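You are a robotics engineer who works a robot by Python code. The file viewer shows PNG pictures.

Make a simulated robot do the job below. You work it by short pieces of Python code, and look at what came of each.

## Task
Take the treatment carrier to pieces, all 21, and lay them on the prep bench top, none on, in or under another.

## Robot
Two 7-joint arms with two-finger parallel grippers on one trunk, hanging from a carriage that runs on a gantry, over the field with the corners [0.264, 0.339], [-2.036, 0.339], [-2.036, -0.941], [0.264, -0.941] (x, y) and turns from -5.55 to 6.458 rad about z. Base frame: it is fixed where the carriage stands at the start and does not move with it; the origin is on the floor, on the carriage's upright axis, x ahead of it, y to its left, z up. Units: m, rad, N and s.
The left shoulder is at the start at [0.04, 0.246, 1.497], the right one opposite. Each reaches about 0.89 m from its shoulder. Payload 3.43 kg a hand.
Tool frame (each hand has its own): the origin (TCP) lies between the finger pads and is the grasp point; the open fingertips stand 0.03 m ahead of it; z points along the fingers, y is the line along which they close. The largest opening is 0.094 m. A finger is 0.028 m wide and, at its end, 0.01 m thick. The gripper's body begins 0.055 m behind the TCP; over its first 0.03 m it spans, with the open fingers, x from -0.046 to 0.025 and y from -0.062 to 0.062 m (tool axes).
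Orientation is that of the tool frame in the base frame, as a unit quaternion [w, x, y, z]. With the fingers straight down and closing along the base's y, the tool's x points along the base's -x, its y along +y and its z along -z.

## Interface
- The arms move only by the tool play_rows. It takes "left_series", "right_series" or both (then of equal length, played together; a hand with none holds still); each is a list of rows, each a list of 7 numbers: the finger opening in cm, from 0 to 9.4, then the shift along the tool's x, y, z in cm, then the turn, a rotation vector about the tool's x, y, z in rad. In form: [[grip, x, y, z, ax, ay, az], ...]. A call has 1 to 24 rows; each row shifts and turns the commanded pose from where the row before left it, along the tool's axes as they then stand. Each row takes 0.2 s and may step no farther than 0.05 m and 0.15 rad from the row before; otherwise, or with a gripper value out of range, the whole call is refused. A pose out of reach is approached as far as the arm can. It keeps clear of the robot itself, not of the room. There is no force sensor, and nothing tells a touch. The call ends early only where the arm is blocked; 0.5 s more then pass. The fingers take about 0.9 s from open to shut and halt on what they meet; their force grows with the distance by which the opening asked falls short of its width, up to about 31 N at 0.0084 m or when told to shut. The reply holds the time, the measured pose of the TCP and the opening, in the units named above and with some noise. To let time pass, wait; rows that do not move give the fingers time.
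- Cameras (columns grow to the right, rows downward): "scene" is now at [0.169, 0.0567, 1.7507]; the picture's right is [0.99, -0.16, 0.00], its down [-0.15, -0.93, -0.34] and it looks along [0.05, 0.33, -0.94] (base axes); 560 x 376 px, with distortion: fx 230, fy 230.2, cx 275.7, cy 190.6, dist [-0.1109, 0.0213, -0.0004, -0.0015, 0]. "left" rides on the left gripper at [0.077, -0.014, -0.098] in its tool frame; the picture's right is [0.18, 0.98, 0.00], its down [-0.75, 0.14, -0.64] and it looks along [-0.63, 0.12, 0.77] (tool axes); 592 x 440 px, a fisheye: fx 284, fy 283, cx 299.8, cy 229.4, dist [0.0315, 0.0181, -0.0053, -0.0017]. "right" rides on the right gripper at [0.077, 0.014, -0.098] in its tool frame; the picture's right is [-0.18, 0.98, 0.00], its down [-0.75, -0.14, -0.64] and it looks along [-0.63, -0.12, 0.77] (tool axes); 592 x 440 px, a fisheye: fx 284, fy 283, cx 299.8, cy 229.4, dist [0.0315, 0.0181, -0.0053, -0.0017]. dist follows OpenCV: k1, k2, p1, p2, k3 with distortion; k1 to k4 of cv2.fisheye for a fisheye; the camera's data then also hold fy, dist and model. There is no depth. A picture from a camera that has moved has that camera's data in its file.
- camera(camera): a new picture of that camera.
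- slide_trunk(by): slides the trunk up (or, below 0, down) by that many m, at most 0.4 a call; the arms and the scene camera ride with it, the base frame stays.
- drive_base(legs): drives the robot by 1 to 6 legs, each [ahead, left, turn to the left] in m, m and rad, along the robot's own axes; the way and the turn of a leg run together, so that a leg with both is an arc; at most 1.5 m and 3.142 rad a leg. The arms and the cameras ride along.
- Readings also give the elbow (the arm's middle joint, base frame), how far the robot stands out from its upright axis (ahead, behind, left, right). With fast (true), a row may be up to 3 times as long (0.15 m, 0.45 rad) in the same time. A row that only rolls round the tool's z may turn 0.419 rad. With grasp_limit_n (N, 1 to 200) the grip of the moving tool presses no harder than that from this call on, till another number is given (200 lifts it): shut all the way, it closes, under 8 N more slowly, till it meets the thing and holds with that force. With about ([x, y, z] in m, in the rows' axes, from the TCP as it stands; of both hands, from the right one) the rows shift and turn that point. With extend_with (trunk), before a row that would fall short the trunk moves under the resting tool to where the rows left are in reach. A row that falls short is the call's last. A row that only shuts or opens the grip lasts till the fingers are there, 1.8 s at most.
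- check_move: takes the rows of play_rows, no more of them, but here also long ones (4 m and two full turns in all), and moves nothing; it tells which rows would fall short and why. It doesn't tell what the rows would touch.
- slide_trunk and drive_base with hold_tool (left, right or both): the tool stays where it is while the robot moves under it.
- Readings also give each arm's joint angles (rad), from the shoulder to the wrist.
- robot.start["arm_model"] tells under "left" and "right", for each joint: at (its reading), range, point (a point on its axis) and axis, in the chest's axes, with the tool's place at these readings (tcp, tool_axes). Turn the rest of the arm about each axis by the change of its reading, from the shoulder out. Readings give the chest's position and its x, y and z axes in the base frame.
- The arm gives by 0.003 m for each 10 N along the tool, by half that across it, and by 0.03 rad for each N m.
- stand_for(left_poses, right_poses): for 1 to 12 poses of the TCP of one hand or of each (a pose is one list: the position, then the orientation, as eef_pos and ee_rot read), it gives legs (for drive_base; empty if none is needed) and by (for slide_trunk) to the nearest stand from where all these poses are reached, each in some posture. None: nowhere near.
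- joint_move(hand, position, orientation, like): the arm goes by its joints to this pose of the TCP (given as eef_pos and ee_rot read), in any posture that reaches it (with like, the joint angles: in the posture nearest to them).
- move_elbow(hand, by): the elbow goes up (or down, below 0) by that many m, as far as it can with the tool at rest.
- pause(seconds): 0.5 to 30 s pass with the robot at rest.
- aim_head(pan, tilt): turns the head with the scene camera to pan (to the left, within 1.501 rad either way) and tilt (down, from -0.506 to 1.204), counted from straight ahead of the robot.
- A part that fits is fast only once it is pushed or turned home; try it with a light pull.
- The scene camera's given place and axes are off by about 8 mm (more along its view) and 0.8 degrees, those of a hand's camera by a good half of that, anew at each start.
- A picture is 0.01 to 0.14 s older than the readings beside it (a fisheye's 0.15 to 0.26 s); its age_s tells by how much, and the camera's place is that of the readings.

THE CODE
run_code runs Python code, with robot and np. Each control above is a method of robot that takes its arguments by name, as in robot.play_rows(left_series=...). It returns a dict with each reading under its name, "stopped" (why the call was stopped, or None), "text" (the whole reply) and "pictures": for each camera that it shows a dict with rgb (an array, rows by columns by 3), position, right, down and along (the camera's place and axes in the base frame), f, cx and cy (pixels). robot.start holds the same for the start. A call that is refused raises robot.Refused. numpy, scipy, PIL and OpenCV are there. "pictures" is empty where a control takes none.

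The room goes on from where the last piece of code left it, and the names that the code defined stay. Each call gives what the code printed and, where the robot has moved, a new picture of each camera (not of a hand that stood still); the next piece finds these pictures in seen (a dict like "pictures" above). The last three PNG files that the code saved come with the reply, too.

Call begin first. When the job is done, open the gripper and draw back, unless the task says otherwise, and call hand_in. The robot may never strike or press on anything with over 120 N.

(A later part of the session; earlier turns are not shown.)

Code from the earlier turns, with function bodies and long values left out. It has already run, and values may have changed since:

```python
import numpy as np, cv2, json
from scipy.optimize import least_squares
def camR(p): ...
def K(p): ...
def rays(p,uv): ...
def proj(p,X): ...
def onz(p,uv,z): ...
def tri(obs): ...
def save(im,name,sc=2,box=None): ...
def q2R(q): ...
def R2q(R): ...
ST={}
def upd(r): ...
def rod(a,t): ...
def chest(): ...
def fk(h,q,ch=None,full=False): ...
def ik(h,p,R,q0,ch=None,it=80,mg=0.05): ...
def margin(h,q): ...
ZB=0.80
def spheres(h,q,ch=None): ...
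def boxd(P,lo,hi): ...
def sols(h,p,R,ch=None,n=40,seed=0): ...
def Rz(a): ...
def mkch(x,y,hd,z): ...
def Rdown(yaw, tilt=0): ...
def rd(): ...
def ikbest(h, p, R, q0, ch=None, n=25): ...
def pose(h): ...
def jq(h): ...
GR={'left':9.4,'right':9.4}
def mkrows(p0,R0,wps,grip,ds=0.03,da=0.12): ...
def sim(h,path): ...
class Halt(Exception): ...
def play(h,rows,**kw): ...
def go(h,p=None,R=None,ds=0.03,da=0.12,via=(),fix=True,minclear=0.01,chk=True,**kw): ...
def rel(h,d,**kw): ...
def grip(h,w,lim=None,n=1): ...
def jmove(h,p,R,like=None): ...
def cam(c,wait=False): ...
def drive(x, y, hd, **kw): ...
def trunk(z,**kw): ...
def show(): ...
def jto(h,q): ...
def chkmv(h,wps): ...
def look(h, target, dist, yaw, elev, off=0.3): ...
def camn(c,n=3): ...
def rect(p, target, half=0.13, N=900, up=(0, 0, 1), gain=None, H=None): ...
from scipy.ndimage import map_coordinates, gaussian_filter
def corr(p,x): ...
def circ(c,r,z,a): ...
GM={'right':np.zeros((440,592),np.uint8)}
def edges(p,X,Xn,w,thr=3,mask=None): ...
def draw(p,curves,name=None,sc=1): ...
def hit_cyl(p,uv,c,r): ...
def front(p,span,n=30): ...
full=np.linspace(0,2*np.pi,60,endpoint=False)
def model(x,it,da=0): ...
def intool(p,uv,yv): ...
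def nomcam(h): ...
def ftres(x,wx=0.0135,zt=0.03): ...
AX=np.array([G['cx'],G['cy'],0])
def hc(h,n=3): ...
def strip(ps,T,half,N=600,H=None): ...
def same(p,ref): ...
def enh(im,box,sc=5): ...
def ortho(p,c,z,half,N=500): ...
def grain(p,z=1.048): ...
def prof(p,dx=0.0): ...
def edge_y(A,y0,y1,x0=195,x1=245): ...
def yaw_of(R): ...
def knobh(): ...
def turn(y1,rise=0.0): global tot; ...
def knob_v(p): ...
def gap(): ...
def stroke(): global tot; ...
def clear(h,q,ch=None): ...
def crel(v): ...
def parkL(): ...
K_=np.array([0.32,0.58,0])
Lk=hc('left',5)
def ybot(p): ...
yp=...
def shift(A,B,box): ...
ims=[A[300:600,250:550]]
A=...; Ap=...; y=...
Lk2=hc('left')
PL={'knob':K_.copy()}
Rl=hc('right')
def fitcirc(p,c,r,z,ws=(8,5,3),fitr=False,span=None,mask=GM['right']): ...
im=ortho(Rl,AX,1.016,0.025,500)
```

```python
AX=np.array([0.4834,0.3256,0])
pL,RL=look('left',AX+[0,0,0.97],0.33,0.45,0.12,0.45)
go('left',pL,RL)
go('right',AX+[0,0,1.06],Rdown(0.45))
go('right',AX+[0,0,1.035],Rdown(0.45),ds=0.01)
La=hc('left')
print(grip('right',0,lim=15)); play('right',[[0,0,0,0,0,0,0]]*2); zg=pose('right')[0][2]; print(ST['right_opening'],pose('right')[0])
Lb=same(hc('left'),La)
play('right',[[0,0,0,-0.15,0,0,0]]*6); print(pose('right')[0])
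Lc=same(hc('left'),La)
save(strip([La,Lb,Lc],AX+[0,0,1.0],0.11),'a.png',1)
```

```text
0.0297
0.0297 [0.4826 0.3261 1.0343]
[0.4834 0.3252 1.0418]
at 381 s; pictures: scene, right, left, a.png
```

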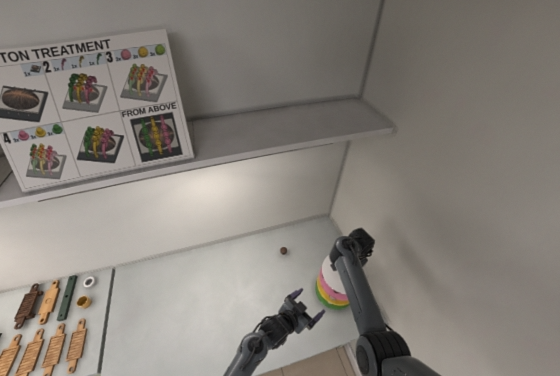

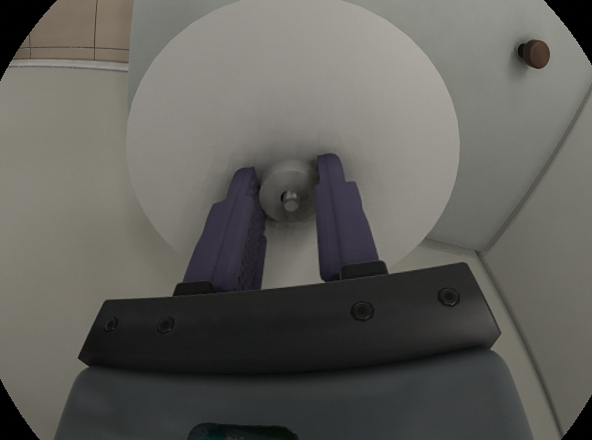

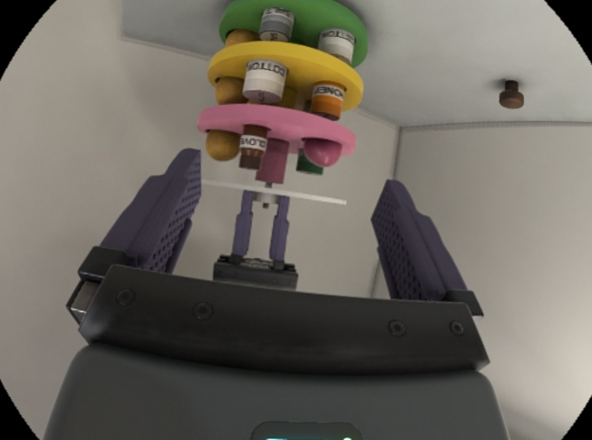

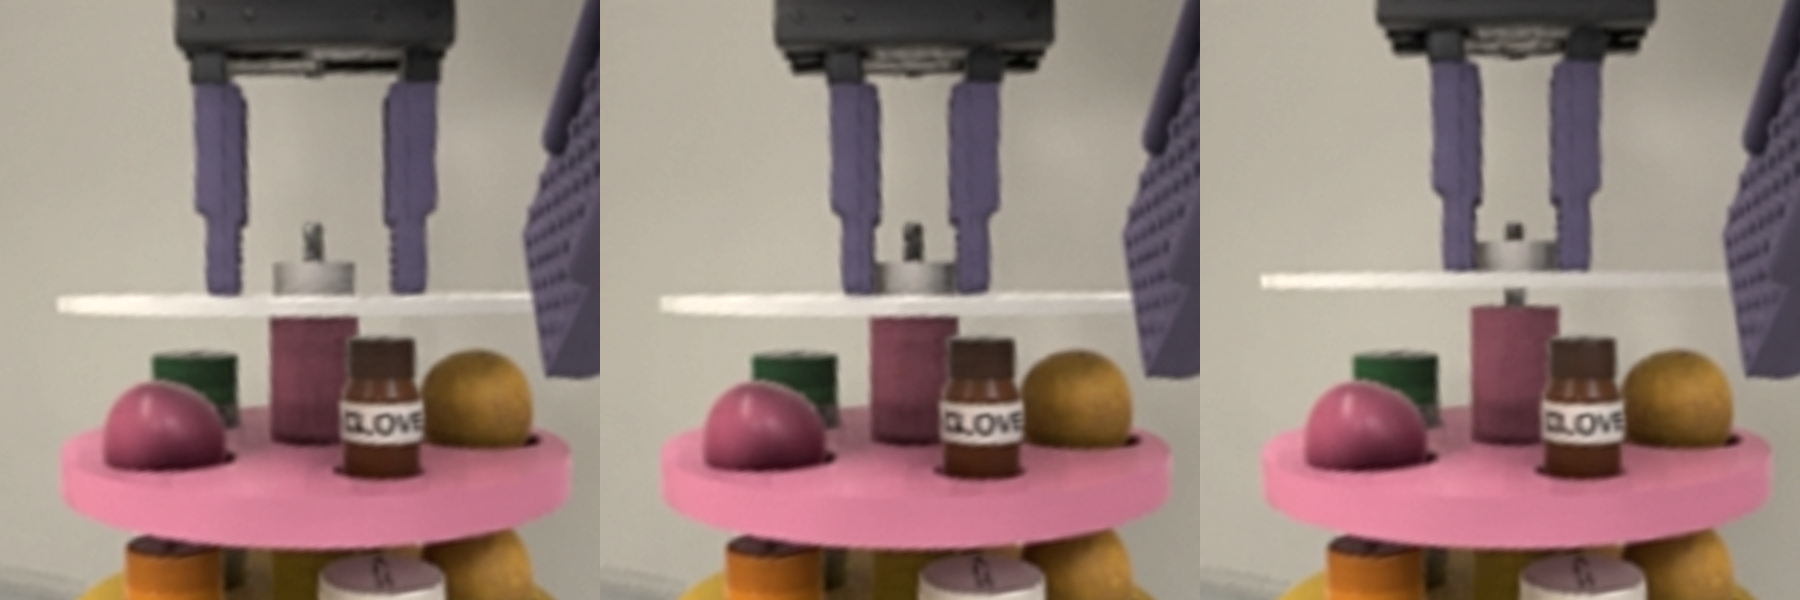

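```python
rel('right',[0,0,0.05],ds=0.004)
Lc=same(hc('left'),La); save(rect(Lc,AX+[0,0,1.02],0.11,600),'a.png',1)
parkL()
go('right',[0.27,0.31,1.10],Rdown(1.0),ds=0.02,fix=False)
D_=np.array([-0.38,0.245,0])
drive(-0.48,-0.26,np.pi/2); trunk(1.47)
go('right',D_+[0,0,0.87],Rdown(1.0),ds=0.02)
go('right',D_+[0,0,0.842],Rdown(1.0),ds=0.01)
show(); Rp=hc('right'); print(fitcirc(Rp,D_,0.0895,pose('right')[0][2]-0.0315,fitr=True))
upd(robot.aim_head(pan=-0.1,tilt=1.0))
```

```text
left [-0.7774  0.1871  1.0275] open 0.0939 q [-0.19   0.4    0.03   1.997 -0.675 -1.07   0.878] clear (0.23456147033575178, 'bench')
right [-0.3809  0.2455  0.8415] open 0.0297 q [ 0.365 -0.155 -0.244  0.88   0.19  -1.262  0.691] clear (0.08751102443608352, 'bench')
base [-0.4755, -0.2636, 1.589] chest z 1.4699 t 403.4
(array([-0.3796,  0.2465,  0.0896]), 0.25019871252327686, 27)
at 405 s; pictures: scene, right, left, a.png
```

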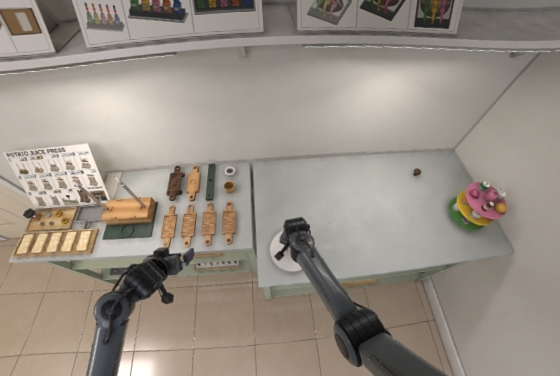

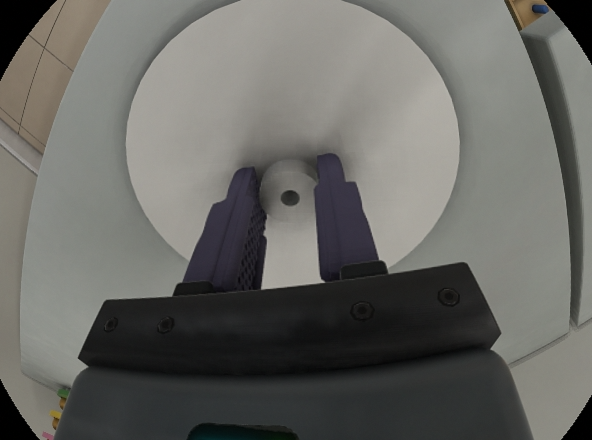

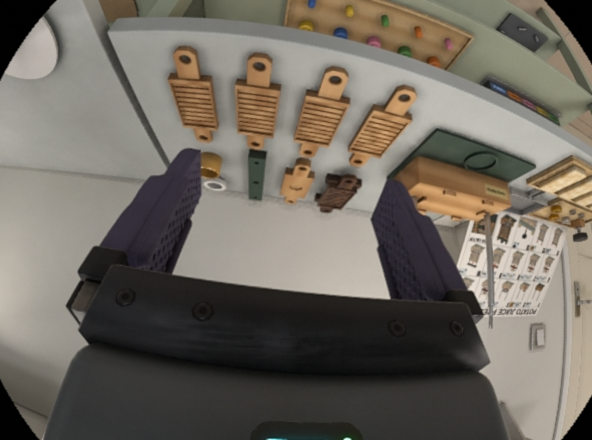

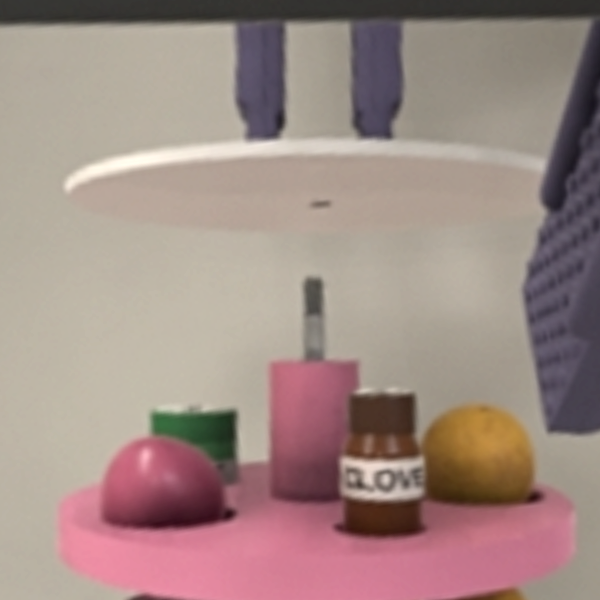

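```python
rel('right',[0,0,0.8342-pose('right')[0][2]],ds=0.002); print(pose('right')[0])
grip('right',5.5); rel('right',[0,0,0.08],ds=0.02); PL['lid']=D_.copy()
a=hc('right'); print(fitcirc(a,D_,0.0895,0.8035,fitr=True))
def home(z=1.56):
    # hand up, trunk up, then drive back to the carrier
    go('right',crel([0.50,-0.17,-0.47]),Rdown(np.pi/2),fix=False)
    trunk(z); drive(0.10,-0.19,np.pi/2)
home(1.57); grip('right',9.4)
def survey(z):
    out=[]
    for yaw in(np.pi/2,0.0,-0.9,2.5):
        if yaw==2.5: go('right',AX+[0,0,z],Rdown(0.8),fix=False)
        go('right',AX+[0,0,z]+0.012*np.array([np.cos(yaw),np.sin(yaw),0]),Rdown(yaw),fix=False); out.append(hc('right'))
    return out
SV=survey(1.085)
def grid(im,c,half,step=0.02):
    im=im.copy(); N=im.shape[0]
    for v in np.arange(-0.1,0.101,step):
        u=int(round((v+half)/(2*half)*(N-1)))
        for w in np.arange(-0.1,0.101,step): cv2.drawMarker(im,(u,int(round((w+half)/(2*half)*(N-1)))),(0,255,255),0,5,1)
    return im
def br(im,g=1.4): return np.clip(im*float(g),0,255).astype(np.uint8)
ims=[grid(br(ortho(p,AX,0.97,0.11,660)),AX,0.11) for p in SV]
save(np.vstack([np.hstack(ims[:2]),np.hstack(ims[2:])]),'a.png',1)
```

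```text
[-0.3793  0.2479  0.8334]
(array([-0.38  ,  0.2488,  0.0891]), 0.18809738207912066, 48)
at 434 s; pictures: scene, right, left, a.png
```

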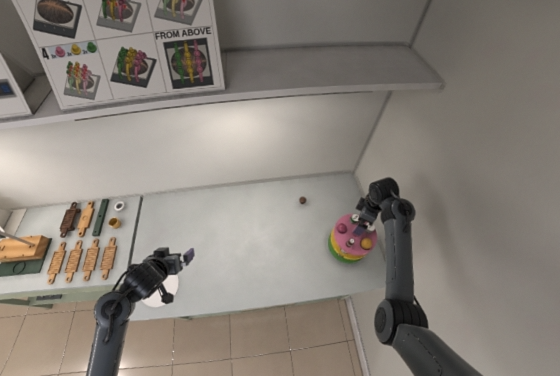

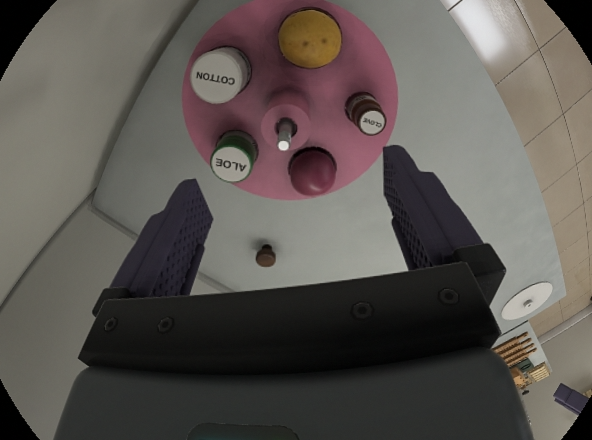

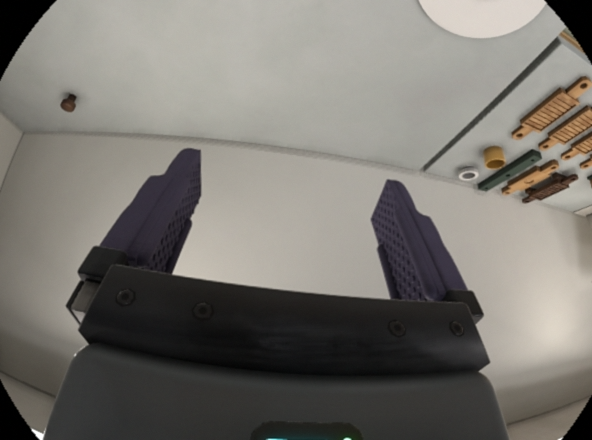

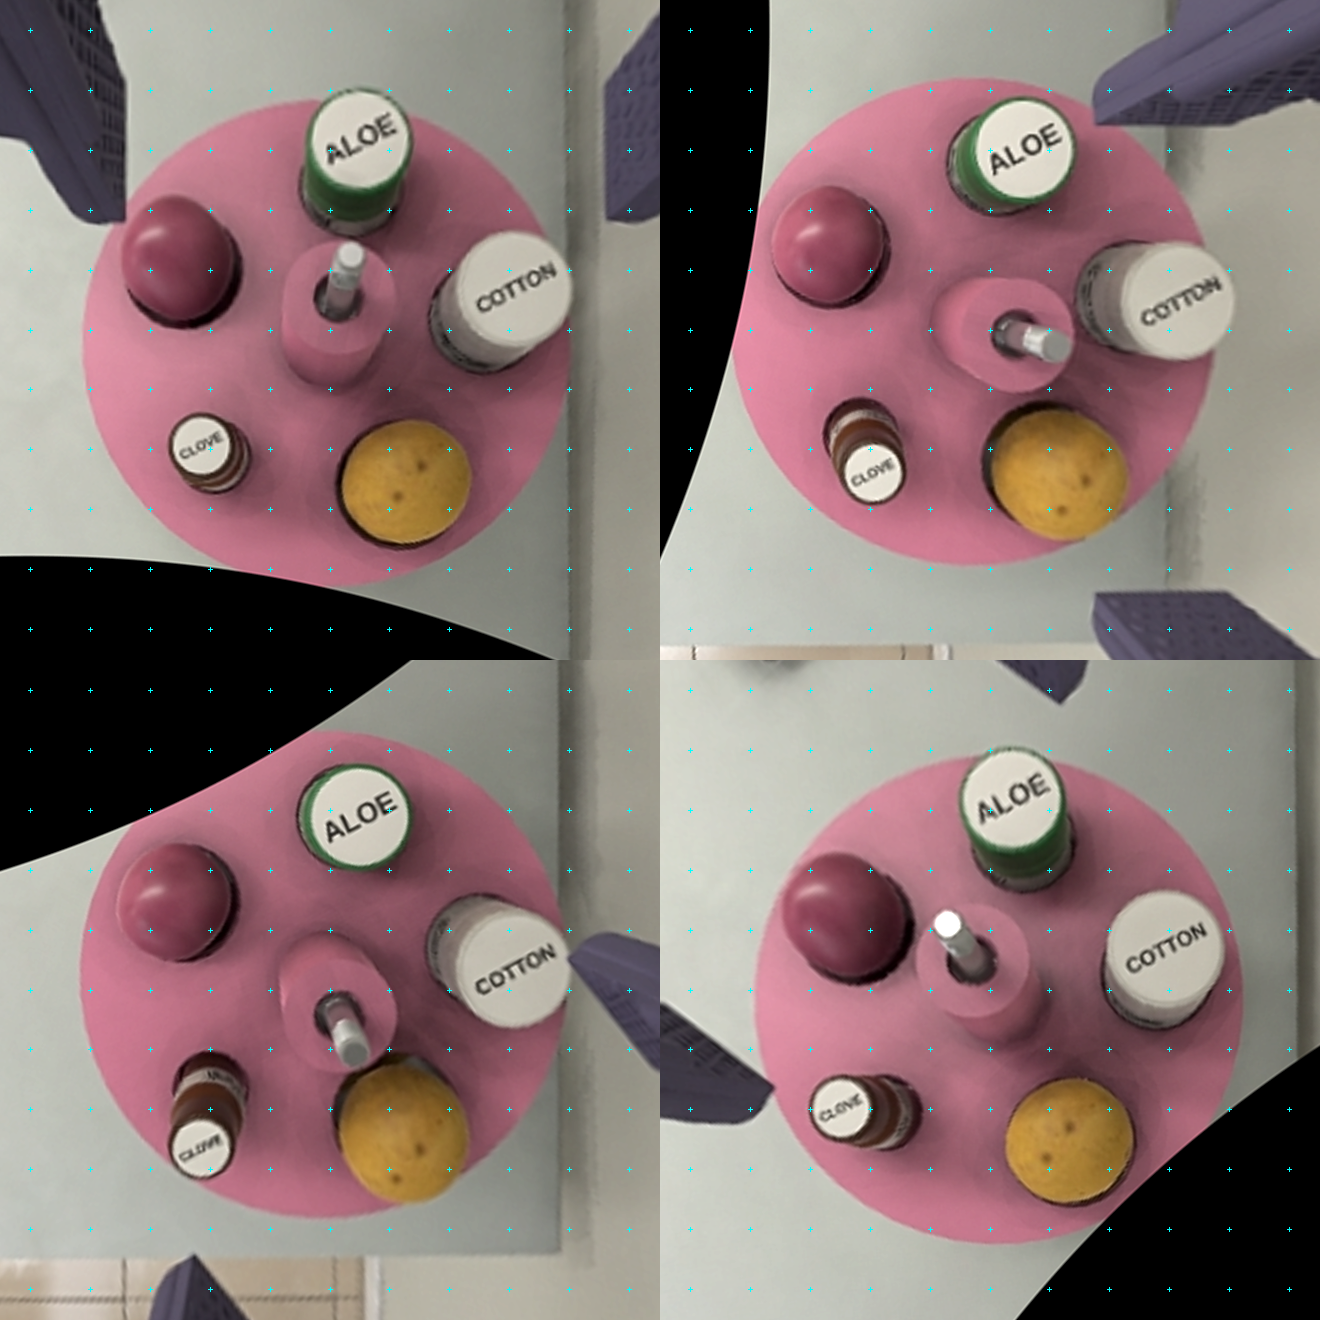

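```python
def otri(SV,pts,z,half=0.11,N=660,c=None):
    c=AX if c is None else c; obs=[]
    for i,(p,uv) in enumerate(zip(SV,pts)):
        if uv is None: continue
        u=uv[0]-N*(i%2); v=uv[1]-N*(i//2)
        X=[c[0]+(u/(N-1)*2-1)*half,c[1]-(v/(N-1)*2-1)*half,z]; obs.append((p,proj(p,[X])[0]))
    X,e=tri(obs); d=X[:2]-AX[:2]
    print(X,'r %.4f th %.1f'%(np.linalg.norm(d),np.degrees(np.arctan2(d[1],d[0]))%360),np.round(e,1)); return X
IT={}
for nm,pts in dict(aloe=[(359,138),(1024,150),(360,817),(1012,798)],cottonP=[(515,286),(1181,300),(515,969),(1166,948)],clove=[(202,446),(873,473),(201,1148),(841,1108)],
   eye=[(421,465),(1078,480),(424,1150),(1069,1127)],potatoP=[(406,482),(1059,474),(402,1134),(1069,1141)],onion=[(178,256),(828,244),(175,902),(843,915)],spindle=[(350,256),(1056,346),(354,1055),(947,923)]).items():
    print(nm,end=' '); IT[nm]=otri(SV,pts,0.97)
for p in SV: print(fitcirc(p,AX,0.0885,0.95,fitr=True))
go('right',AX+[0,0,1.11],Rdown(1.2),fix=False)
go('left',*look('left',AX+[0,0,0.96],0.31,0.45,0.12,0.45))
Lp=hc('left',5); save(rect(Lp,AX+[0,0,0.96],0.11,1000,H=700),'a.png',1)
```

```text
aloe [0.4919 0.3834 0.9804] r 0.0584 th 81.6 [0.  0.7 0.6 0.7]
cottonP [0.5406 0.3357 0.9821] r 0.0581 th 10.0 [0.3 0.6 0.6 0.5]
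clove [0.4429 0.2847 0.9924] r 0.0575 th 225.3 [1.1 0.8 0.5 0.4]
eye [0.5104 0.2791 0.9819] r 0.0537 th 300.2 [1.4 3.  2.  0.5]
potatoP [0.5095 0.2749 0.9639] r 0.0570 th 297.2 [1.  0.7 0.9 0.4]
onion [0.4304 0.3542 0.9598] r 0.0602 th 151.7 [0.9 1.2 0.8 0. ]
spindle [0.483  0.3265 1.0299] r 0.0010 th 110.5 [1.2 1.5 1.3 1.2]
(array([0.4836, 0.3265, 0.089 ]), 0.15297003210642357, 50)
(array([0.4829, 0.3269, 0.0891]), 0.21403346866138961, 48)
(array([0.4832, 0.326 , 0.0892]), 0.23639409377429477, 48)
(array([0.4834, 0.3269, 0.0894]), 0.14989495667209835, 49)
at 442 s; pictures: scene, right, left, a.png
```

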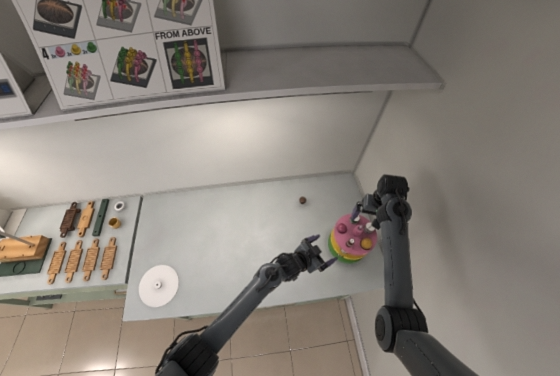

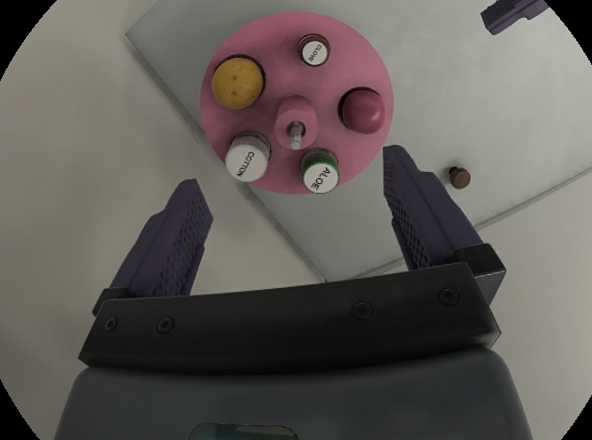

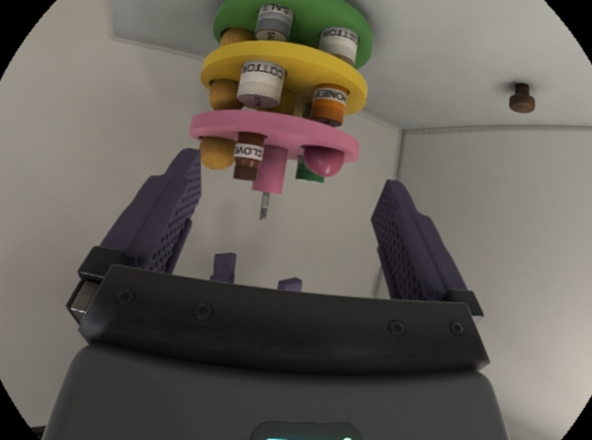

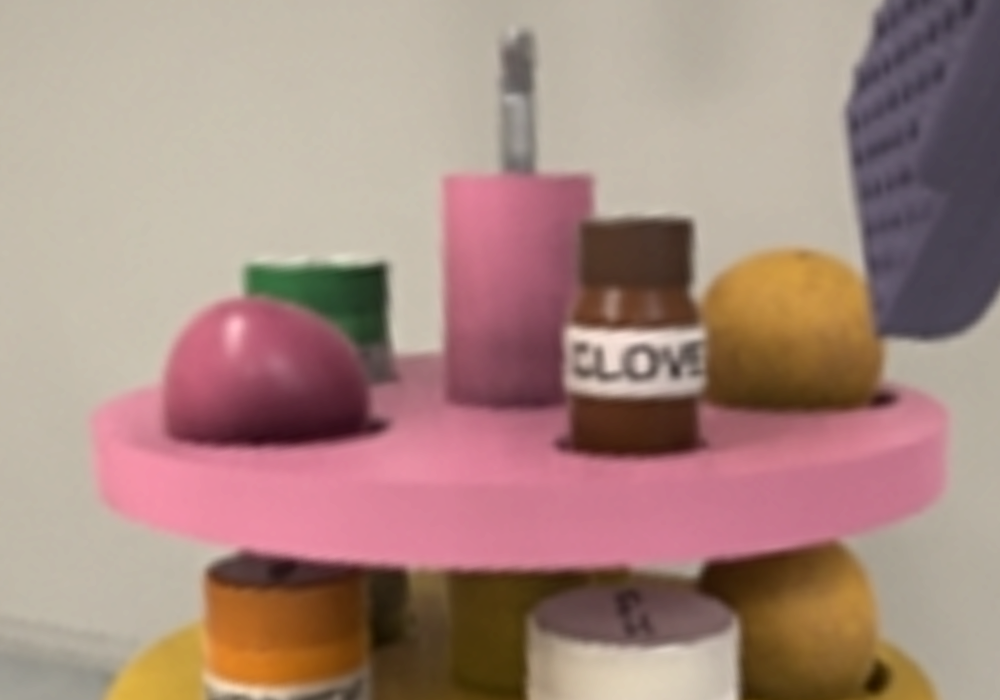

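```python
AX=np.array([0.4833,0.3264,0])
def pick(xy,z,yaw,w,force=8,tilt=0.0,above=0.065,lift=0.05):
    R=Rdown(yaw,tilt); p=np.array([xy[0],xy[1],z])
    y0=yaw_of(pose('right')[1])
    GR['right']=w
    via=[]
    if abs(yaw-y0)>2.5 and abs(yaw-y0)<5: via=[((pose('right')[0]+p+[0,0,above])/2,Rdown((yaw+y0)/2,tilt/2))]
    go('right',p+[0,0,above],R,via=via)
    go('right',p+[0,0,0.012],R,ds=0.015)
    a=hc('right',1)
    go('right',p,R,ds=0.006,fix=False)
    o=grip('right',0,lim=force); play('right',[[0,0,0,0,0,0,0]]*2); pg,Rg=pose('right'); o=ST['right_opening']
    rel('right',[0,0,0.015],ds=0.004); rel('right',[0,0,lift-0.015],ds=0.012)
    print('gripped at',pg,'width',o,'now',ST['right_opening'],pose('right')[0])
    return pg,Rg,a
def side(T,half=0.05,N=700):
    L=hc('left',4); W=rect(L,T,half,N); im=W['rgb'].copy()
    for z in np.arange(round(T[2]-half,2),T[2]+half,0.01):
        u=proj(W,[[T[0],T[1],z]])[0]; cv2.line(im,(0,int(u[1])),(40,int(u[1])),(255,0,0),1); cv2.line(im,(N-40,int(u[1])),(N,int(u[1])),(255,0,0),1); cv2.putText(im,f'{z:.2f}',(42,int(u[1])+5),0,0.5,(255,0,0),1)
    return im
pg,Rg,a=pick(IT['clove'],0.984,np.radians(45),4.6,lift=0.055)
t=pose('right')[0]; save(side(t-[0,0,0.025]),'a.png',1); save(a,'b.png',2,(150,80,450,300))
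```

```text
gripped at [0.4418 0.2872 0.9834] width 0.0231 now 0.0231 [0.442  0.2876 1.0387]
at 453 s; pictures: scene, right, a.png, b.png
```

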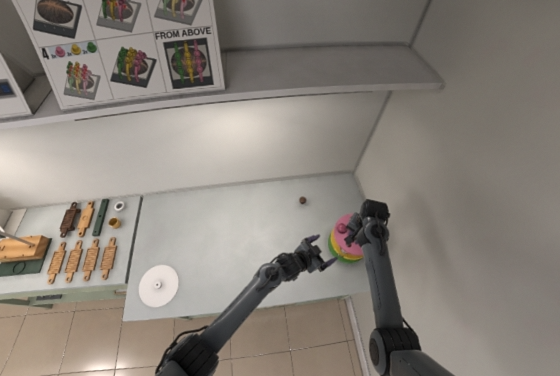

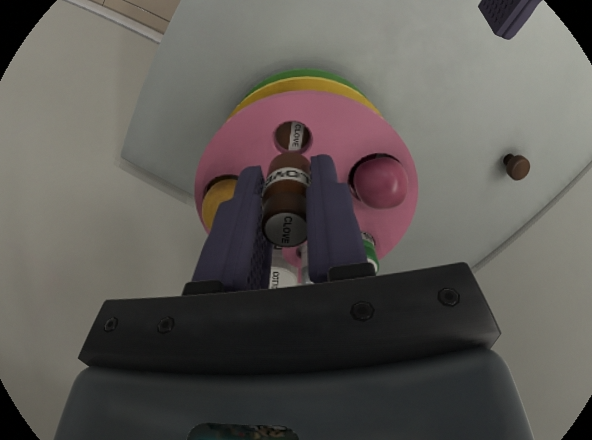

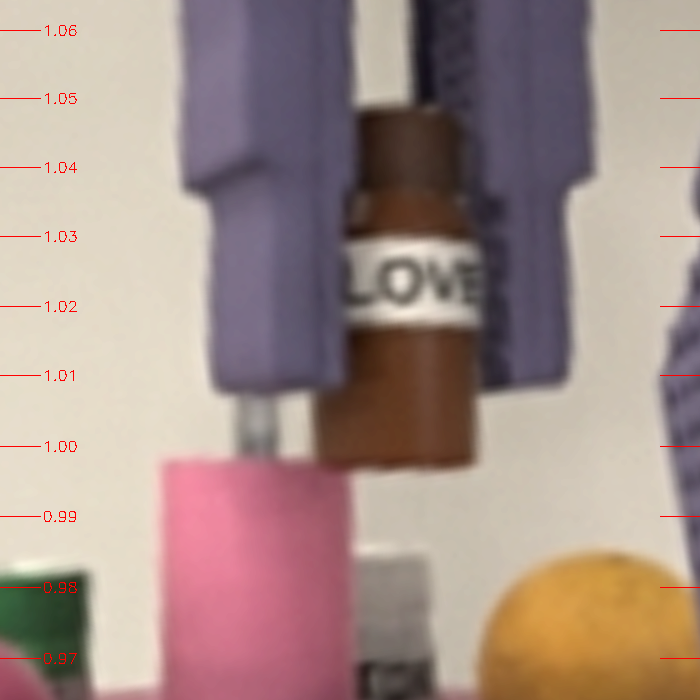

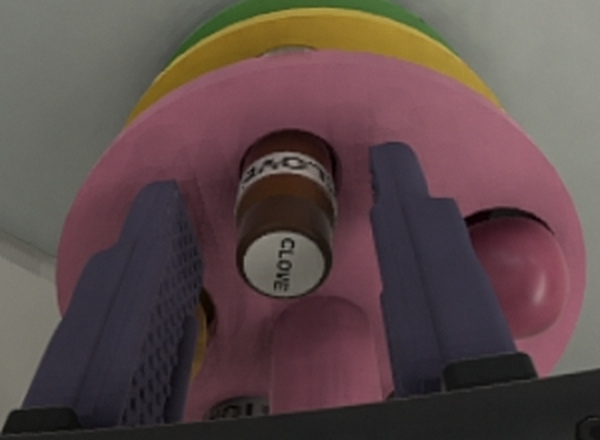

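```python
SLOTS=[(x,y) for x in(-0.38,-0.28,-0.18,-0.08,0.02,0.12,0.22,0.32) for y in(0.58,0.45)]
SLOTS.remove((0.32,0.58))
def lparked(): return np.linalg.norm(pose('left')[0]-crel([0.46,0.30,-0.44]))<0.03
def carry(xy,yaw=None,tilt=0.0,cz=1.47):
    if not lparked(): parkL()
    p,R=pose('right'); zc=max(p[2],ST['chest position'][2]-0.50)
    y0=yaw_of(R); yaw=float(np.clip(y0 if y0>-2 else y0+2*np.pi,0.3,2.3)) if yaw is None else yaw
    if zc>p[2]+0.003: rel('right',[0,0,zc-p[2]],ds=0.02)
    # leave the post on the side on which the hand already is
    p=pose('right')[0]; via=[]
    if p[0]>AX[0]-0.03 and zc<1.10:
        s_=1 if p[1]>AX[1] else -1
        via=[(np.array([p[0]-0.01,AX[1]+s_*max(0.1,abs(p[1]-AX[1])),zc]),R),(np.array([0.38,AX[1]+s_*0.1,zc]),R)]
    if abs(yaw-(y0 if y0>-2 else y0+2*np.pi))>2.8: raise Halt('turn too large')
    go('right',[0.28,0.31,zc],Rdown(yaw,tilt),ds=0.025,fix=False,via=via)
    lat=float(np.interp(xy[0],[-0.38,0.32],[0.08,0.30]))
    drive(xy[0]-lat,xy[1]-0.50,np.pi/2); trunk(cz)
    return yaw
def place(name,xy,off,w,yaw=None,tilt=0.0,press=0.0007,rise=0.07):
    yaw=carry(xy,yaw,tilt); R=Rdown(yaw,tilt); p=np.array([xy[0],xy[1],ZB+off])
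    o0=ST['right_opening']
    go('right',p+[0,0,0.08],R,ds=0.025,fix=False)
    go('right',p+[0,0,0.012],R,ds=0.015)
    z0=pose('right')[0][2]; rd()
    est=0.5*(z0+(p[2]+0.012))
    rel('right',[0,0,p[2]-press-est],ds=0.002); rd()
    print(name,'down at',pose('right')[0],'want z',round(p[2],4),'open',o0,ST['right_opening'])
    grip('right',round(o0*100+0.5,2)); grip('right',w); rd()
    rel('right',[0,0,0.035],ds=0.008); rel('right',[0,0,rise-0.035],ds=0.02)
    PL[name]=np.array([xy[0],xy[1],0]); a=hc('right',2); return a
a=place('clove',SLOTS.pop(0),0.0414,4.6)
save(a,'a.png',2,(150,60,450,300)); show()
```

```text
clove down at [-0.3804  0.5789  0.8415] want z 0.8414 open 0.0231 0.0231
left [-0.7486  0.5464  1.0263] open 0.0939 q [-0.185  0.421  0.017  1.984 -0.656 -1.054  0.88 ] clear (0.18096330339950853, 'wy')
right [-0.3803  0.581   0.9093] open 0.0462 q [ 0.264 -0.134 -0.38   1.208  0.265 -1.492  0.941] clear (0.07113045149241506, 'wy')
base [-0.4425, 0.0884, 1.576] chest z 1.4706 t 477.8
at 478 s; pictures: scene, right, left, a.png
```

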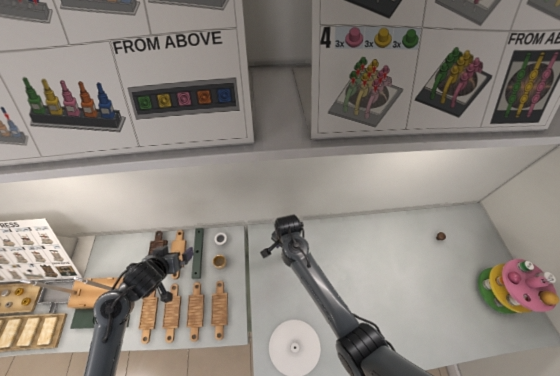

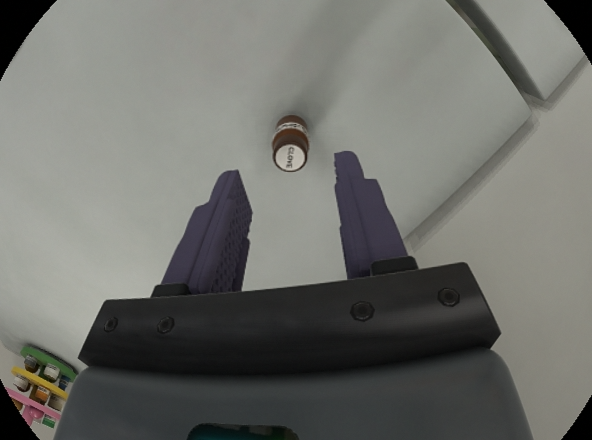

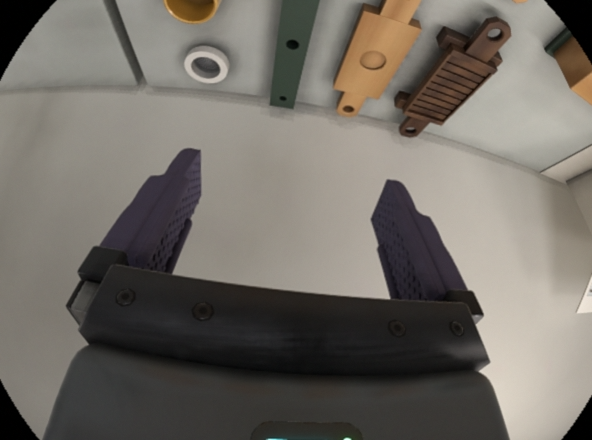

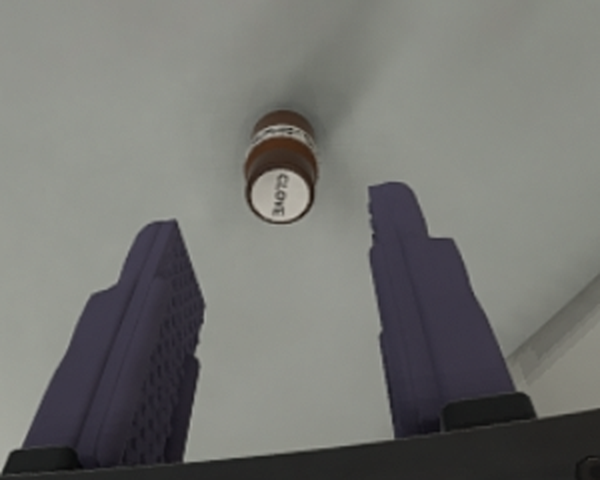

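```python
def obsL(z): go('left',*look('left',AX+[0,0,z],0.32,0.45,0.12,0.45),fix=False)
home(1.57); obsL(0.96)
pg,Rg,a=pick(IT['potatoP'],0.9835,np.radians(117),5.9,force=10,lift=0.06)
go('right',[0.45,0.25,pose('right')[0][2]],Rdown(0.5),fix=False)
t=pose('right')[0]; print(t); save(side(t-[0,0,0.025]),'a.png',1); save(a,'b.png',2,(150,80,450,300))
```

```text
gripped at [0.5102 0.2737 0.9824] width 0.0421 now 0.0421 [0.5096 0.2744 1.0402]
[0.4499 0.2492 1.041 ]
at 505 s; pictures: scene, right, left, a.png, b.png
```

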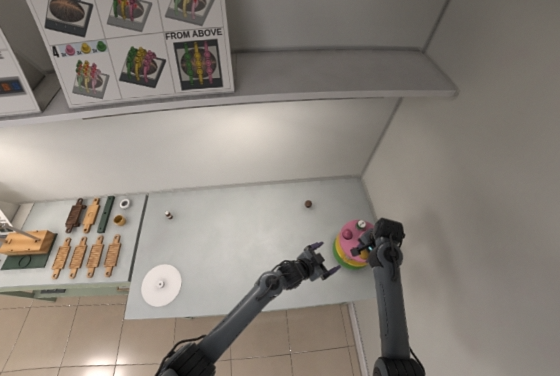

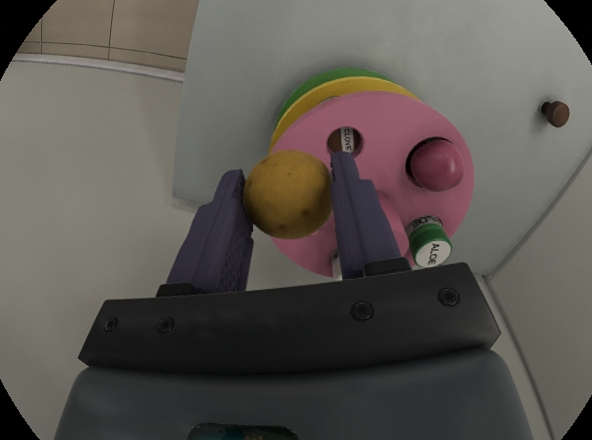

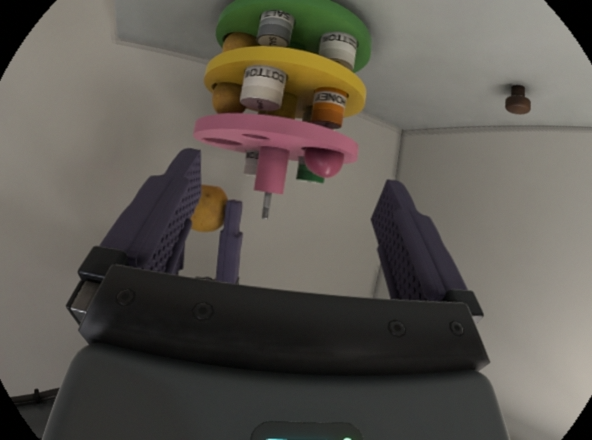

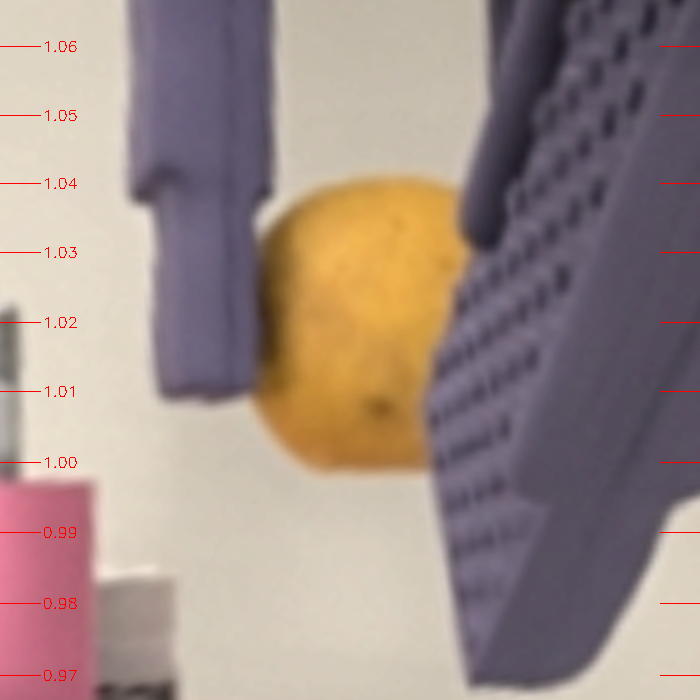

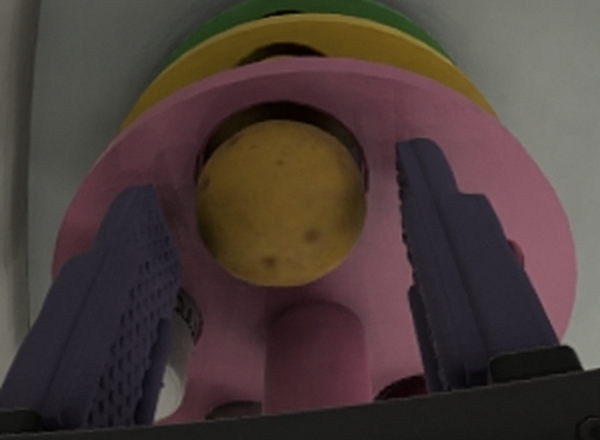

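```python
a1=place('potatoP',SLOTS.pop(0),pg[2]-0.942,5.9)
home(1.57); obsL(0.96)
pg,Rg,a=pick(IT['onion'],0.9825,np.radians(-28),5.6,force=10,lift=0.06)
go('right',[0.42,0.32,pose('right')[0][2]],Rdown(0.45),fix=False)
t=pose('right')[0]; print(t); save(side(t-[0,0,0.025]),'a.png',1); save(np.hstack([a1['rgb'][60:300,150:450],a['rgb'][60:300,150:450]]),'b.png',2)
```

```text
potatoP down at [-0.3823  0.4502  0.8402] want z 0.8404 open 0.0421 0.0421
gripped at [0.4305 0.3559 0.983 ] width 0.0392 now 0.0392 [0.4305 0.3574 1.0426]
[0.4191 0.3204 1.0422]
at 557 s; pictures: scene, right, left, a.png, b.png
```

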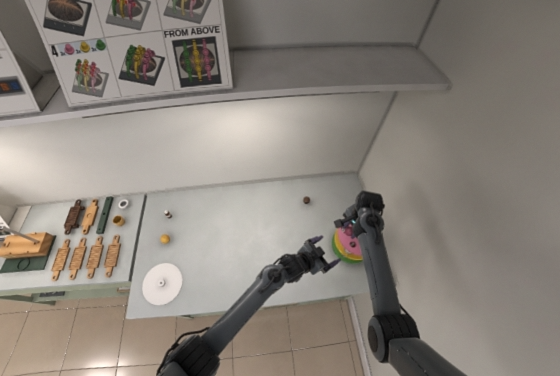

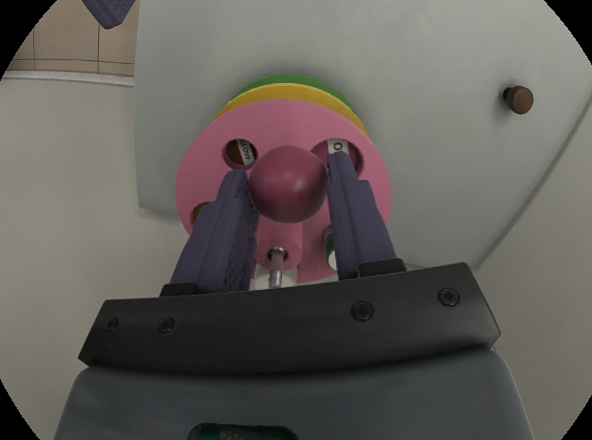

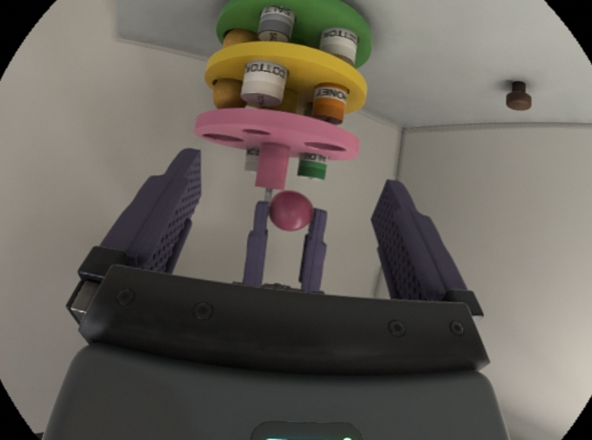

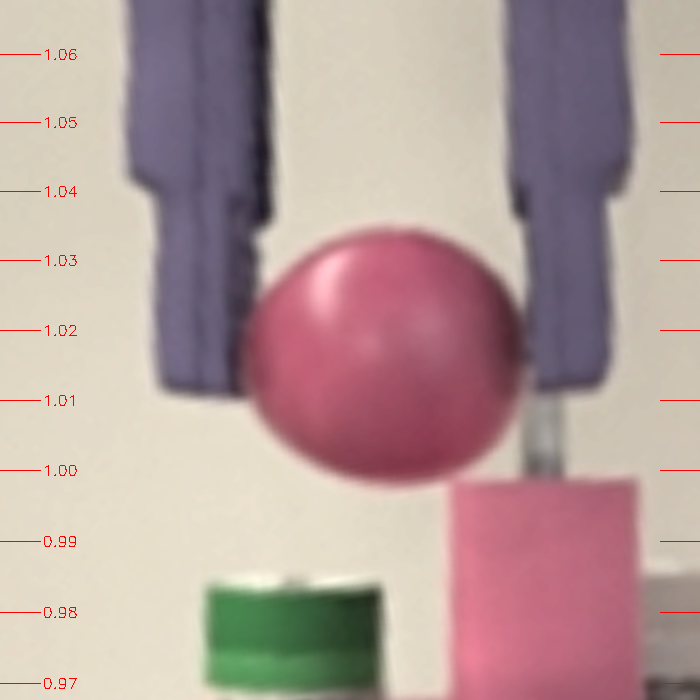

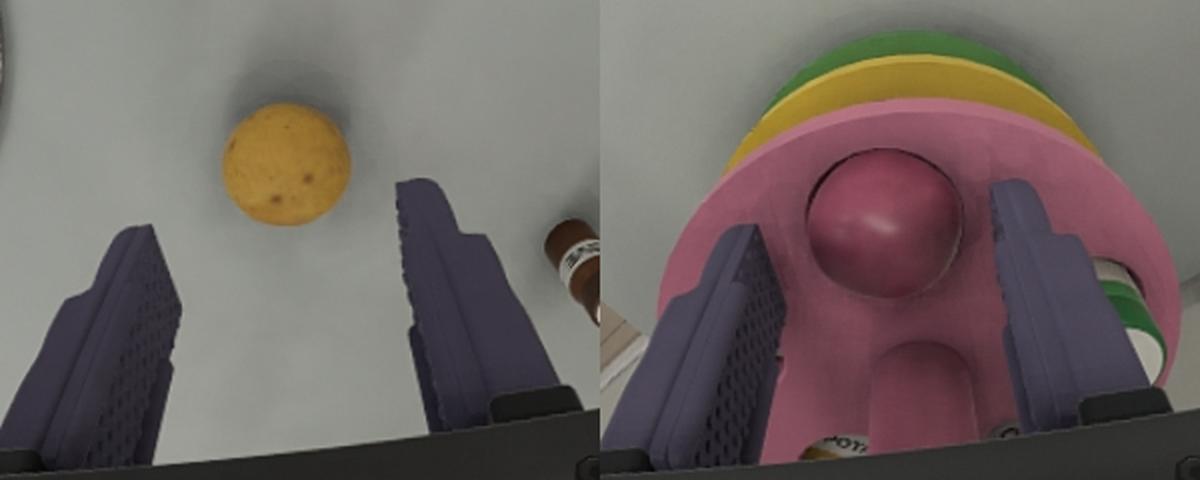

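```python
def place_round(name,xy,off,w,yaw=0.3,tilt=0.0):
    yaw=carry(xy,yaw,tilt); R=Rdown(yaw,tilt); p=np.array([xy[0],xy[1],ZB+off]); o0=ST['right_opening']
    go('right',p+[0,0,0.08],R,ds=0.025,fix=False); go('right',p+[0,0,0.012],R,ds=0.015)
    est=0.5*(pose('right')[0][2]+p[2]+0.012)
    rel('right',[0,0,p[2]-0.0005-est],ds=0.002); rd(); print(name,pose('right')[0],p[2],o0,ST['right_opening'])
    ims=[cam('right')]
    grip('right',round(o0*100+0.4,2)); ims.append(cam('right')); upd(robot.pause(seconds=2)); ims.append(cam('right'))
    PL[name]=np.array([xy[0],xy[1],0]); return ims
SLOTS.remove((0.02,0.58))
ims=place_round('onion',(0.02,0.58),0.043,5.6)
save(np.hstack([x['rgb'][120:270,215:365] for x in ims]),'a.png',3.5)
```

```text
onion [0.0196 0.5822 0.8417] 0.8430000000000001 0.0392 0.0392
at 578 s; pictures: scene, right, left, a.png
```

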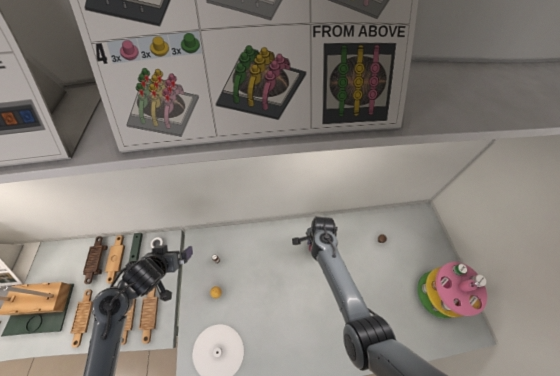

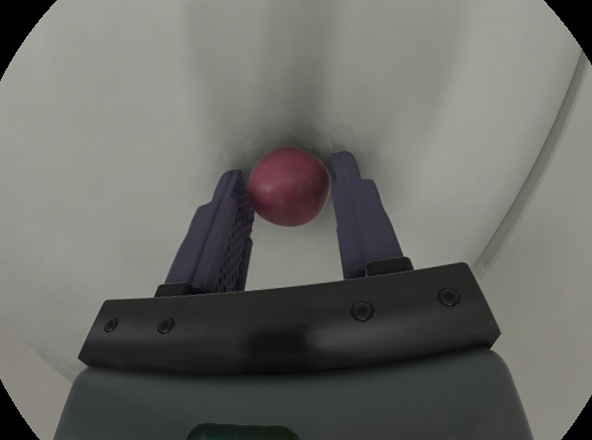

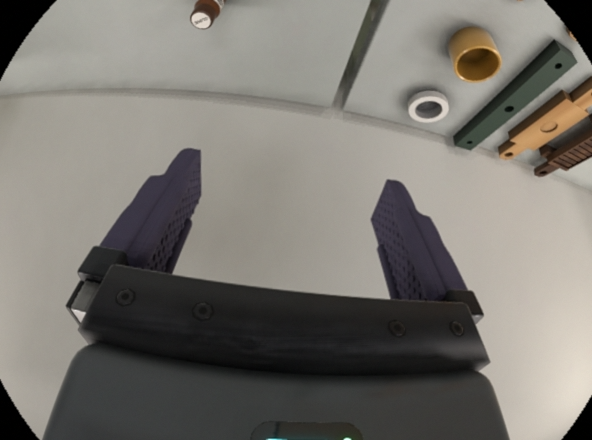

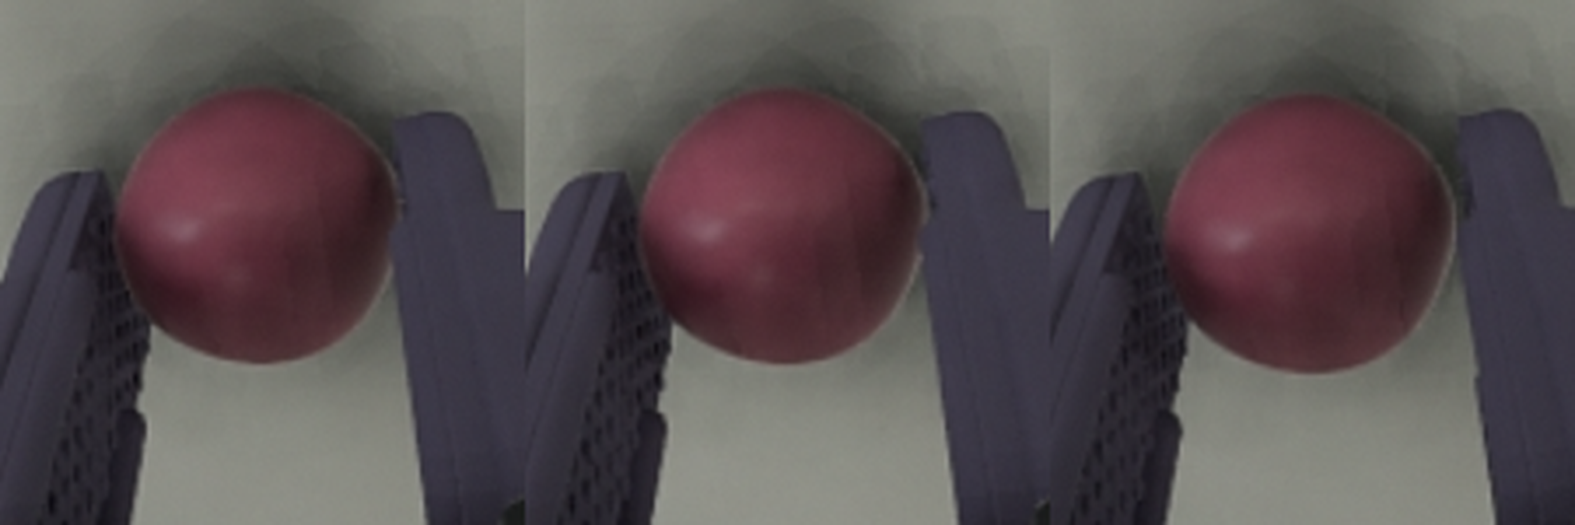

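```python
ims=[]
grip('right',5.2); upd(robot.pause(seconds=2)); ims.append(cam('right'))
grip('right',6.4); upd(robot.pause(seconds=2)); ims.append(cam('right'))
upd(robot.pause(seconds=3)); ims.append(cam('right'))
save(np.hstack([x['rgb'][120:270,215:365] for x in ims]),'a.png',3.5)
rel('right',[0,0,0.035],ds=0.008); rel('right',[0,0,0.035],ds=0.02)
```

```text
at 588 s; pictures: scene, right, a.png
```

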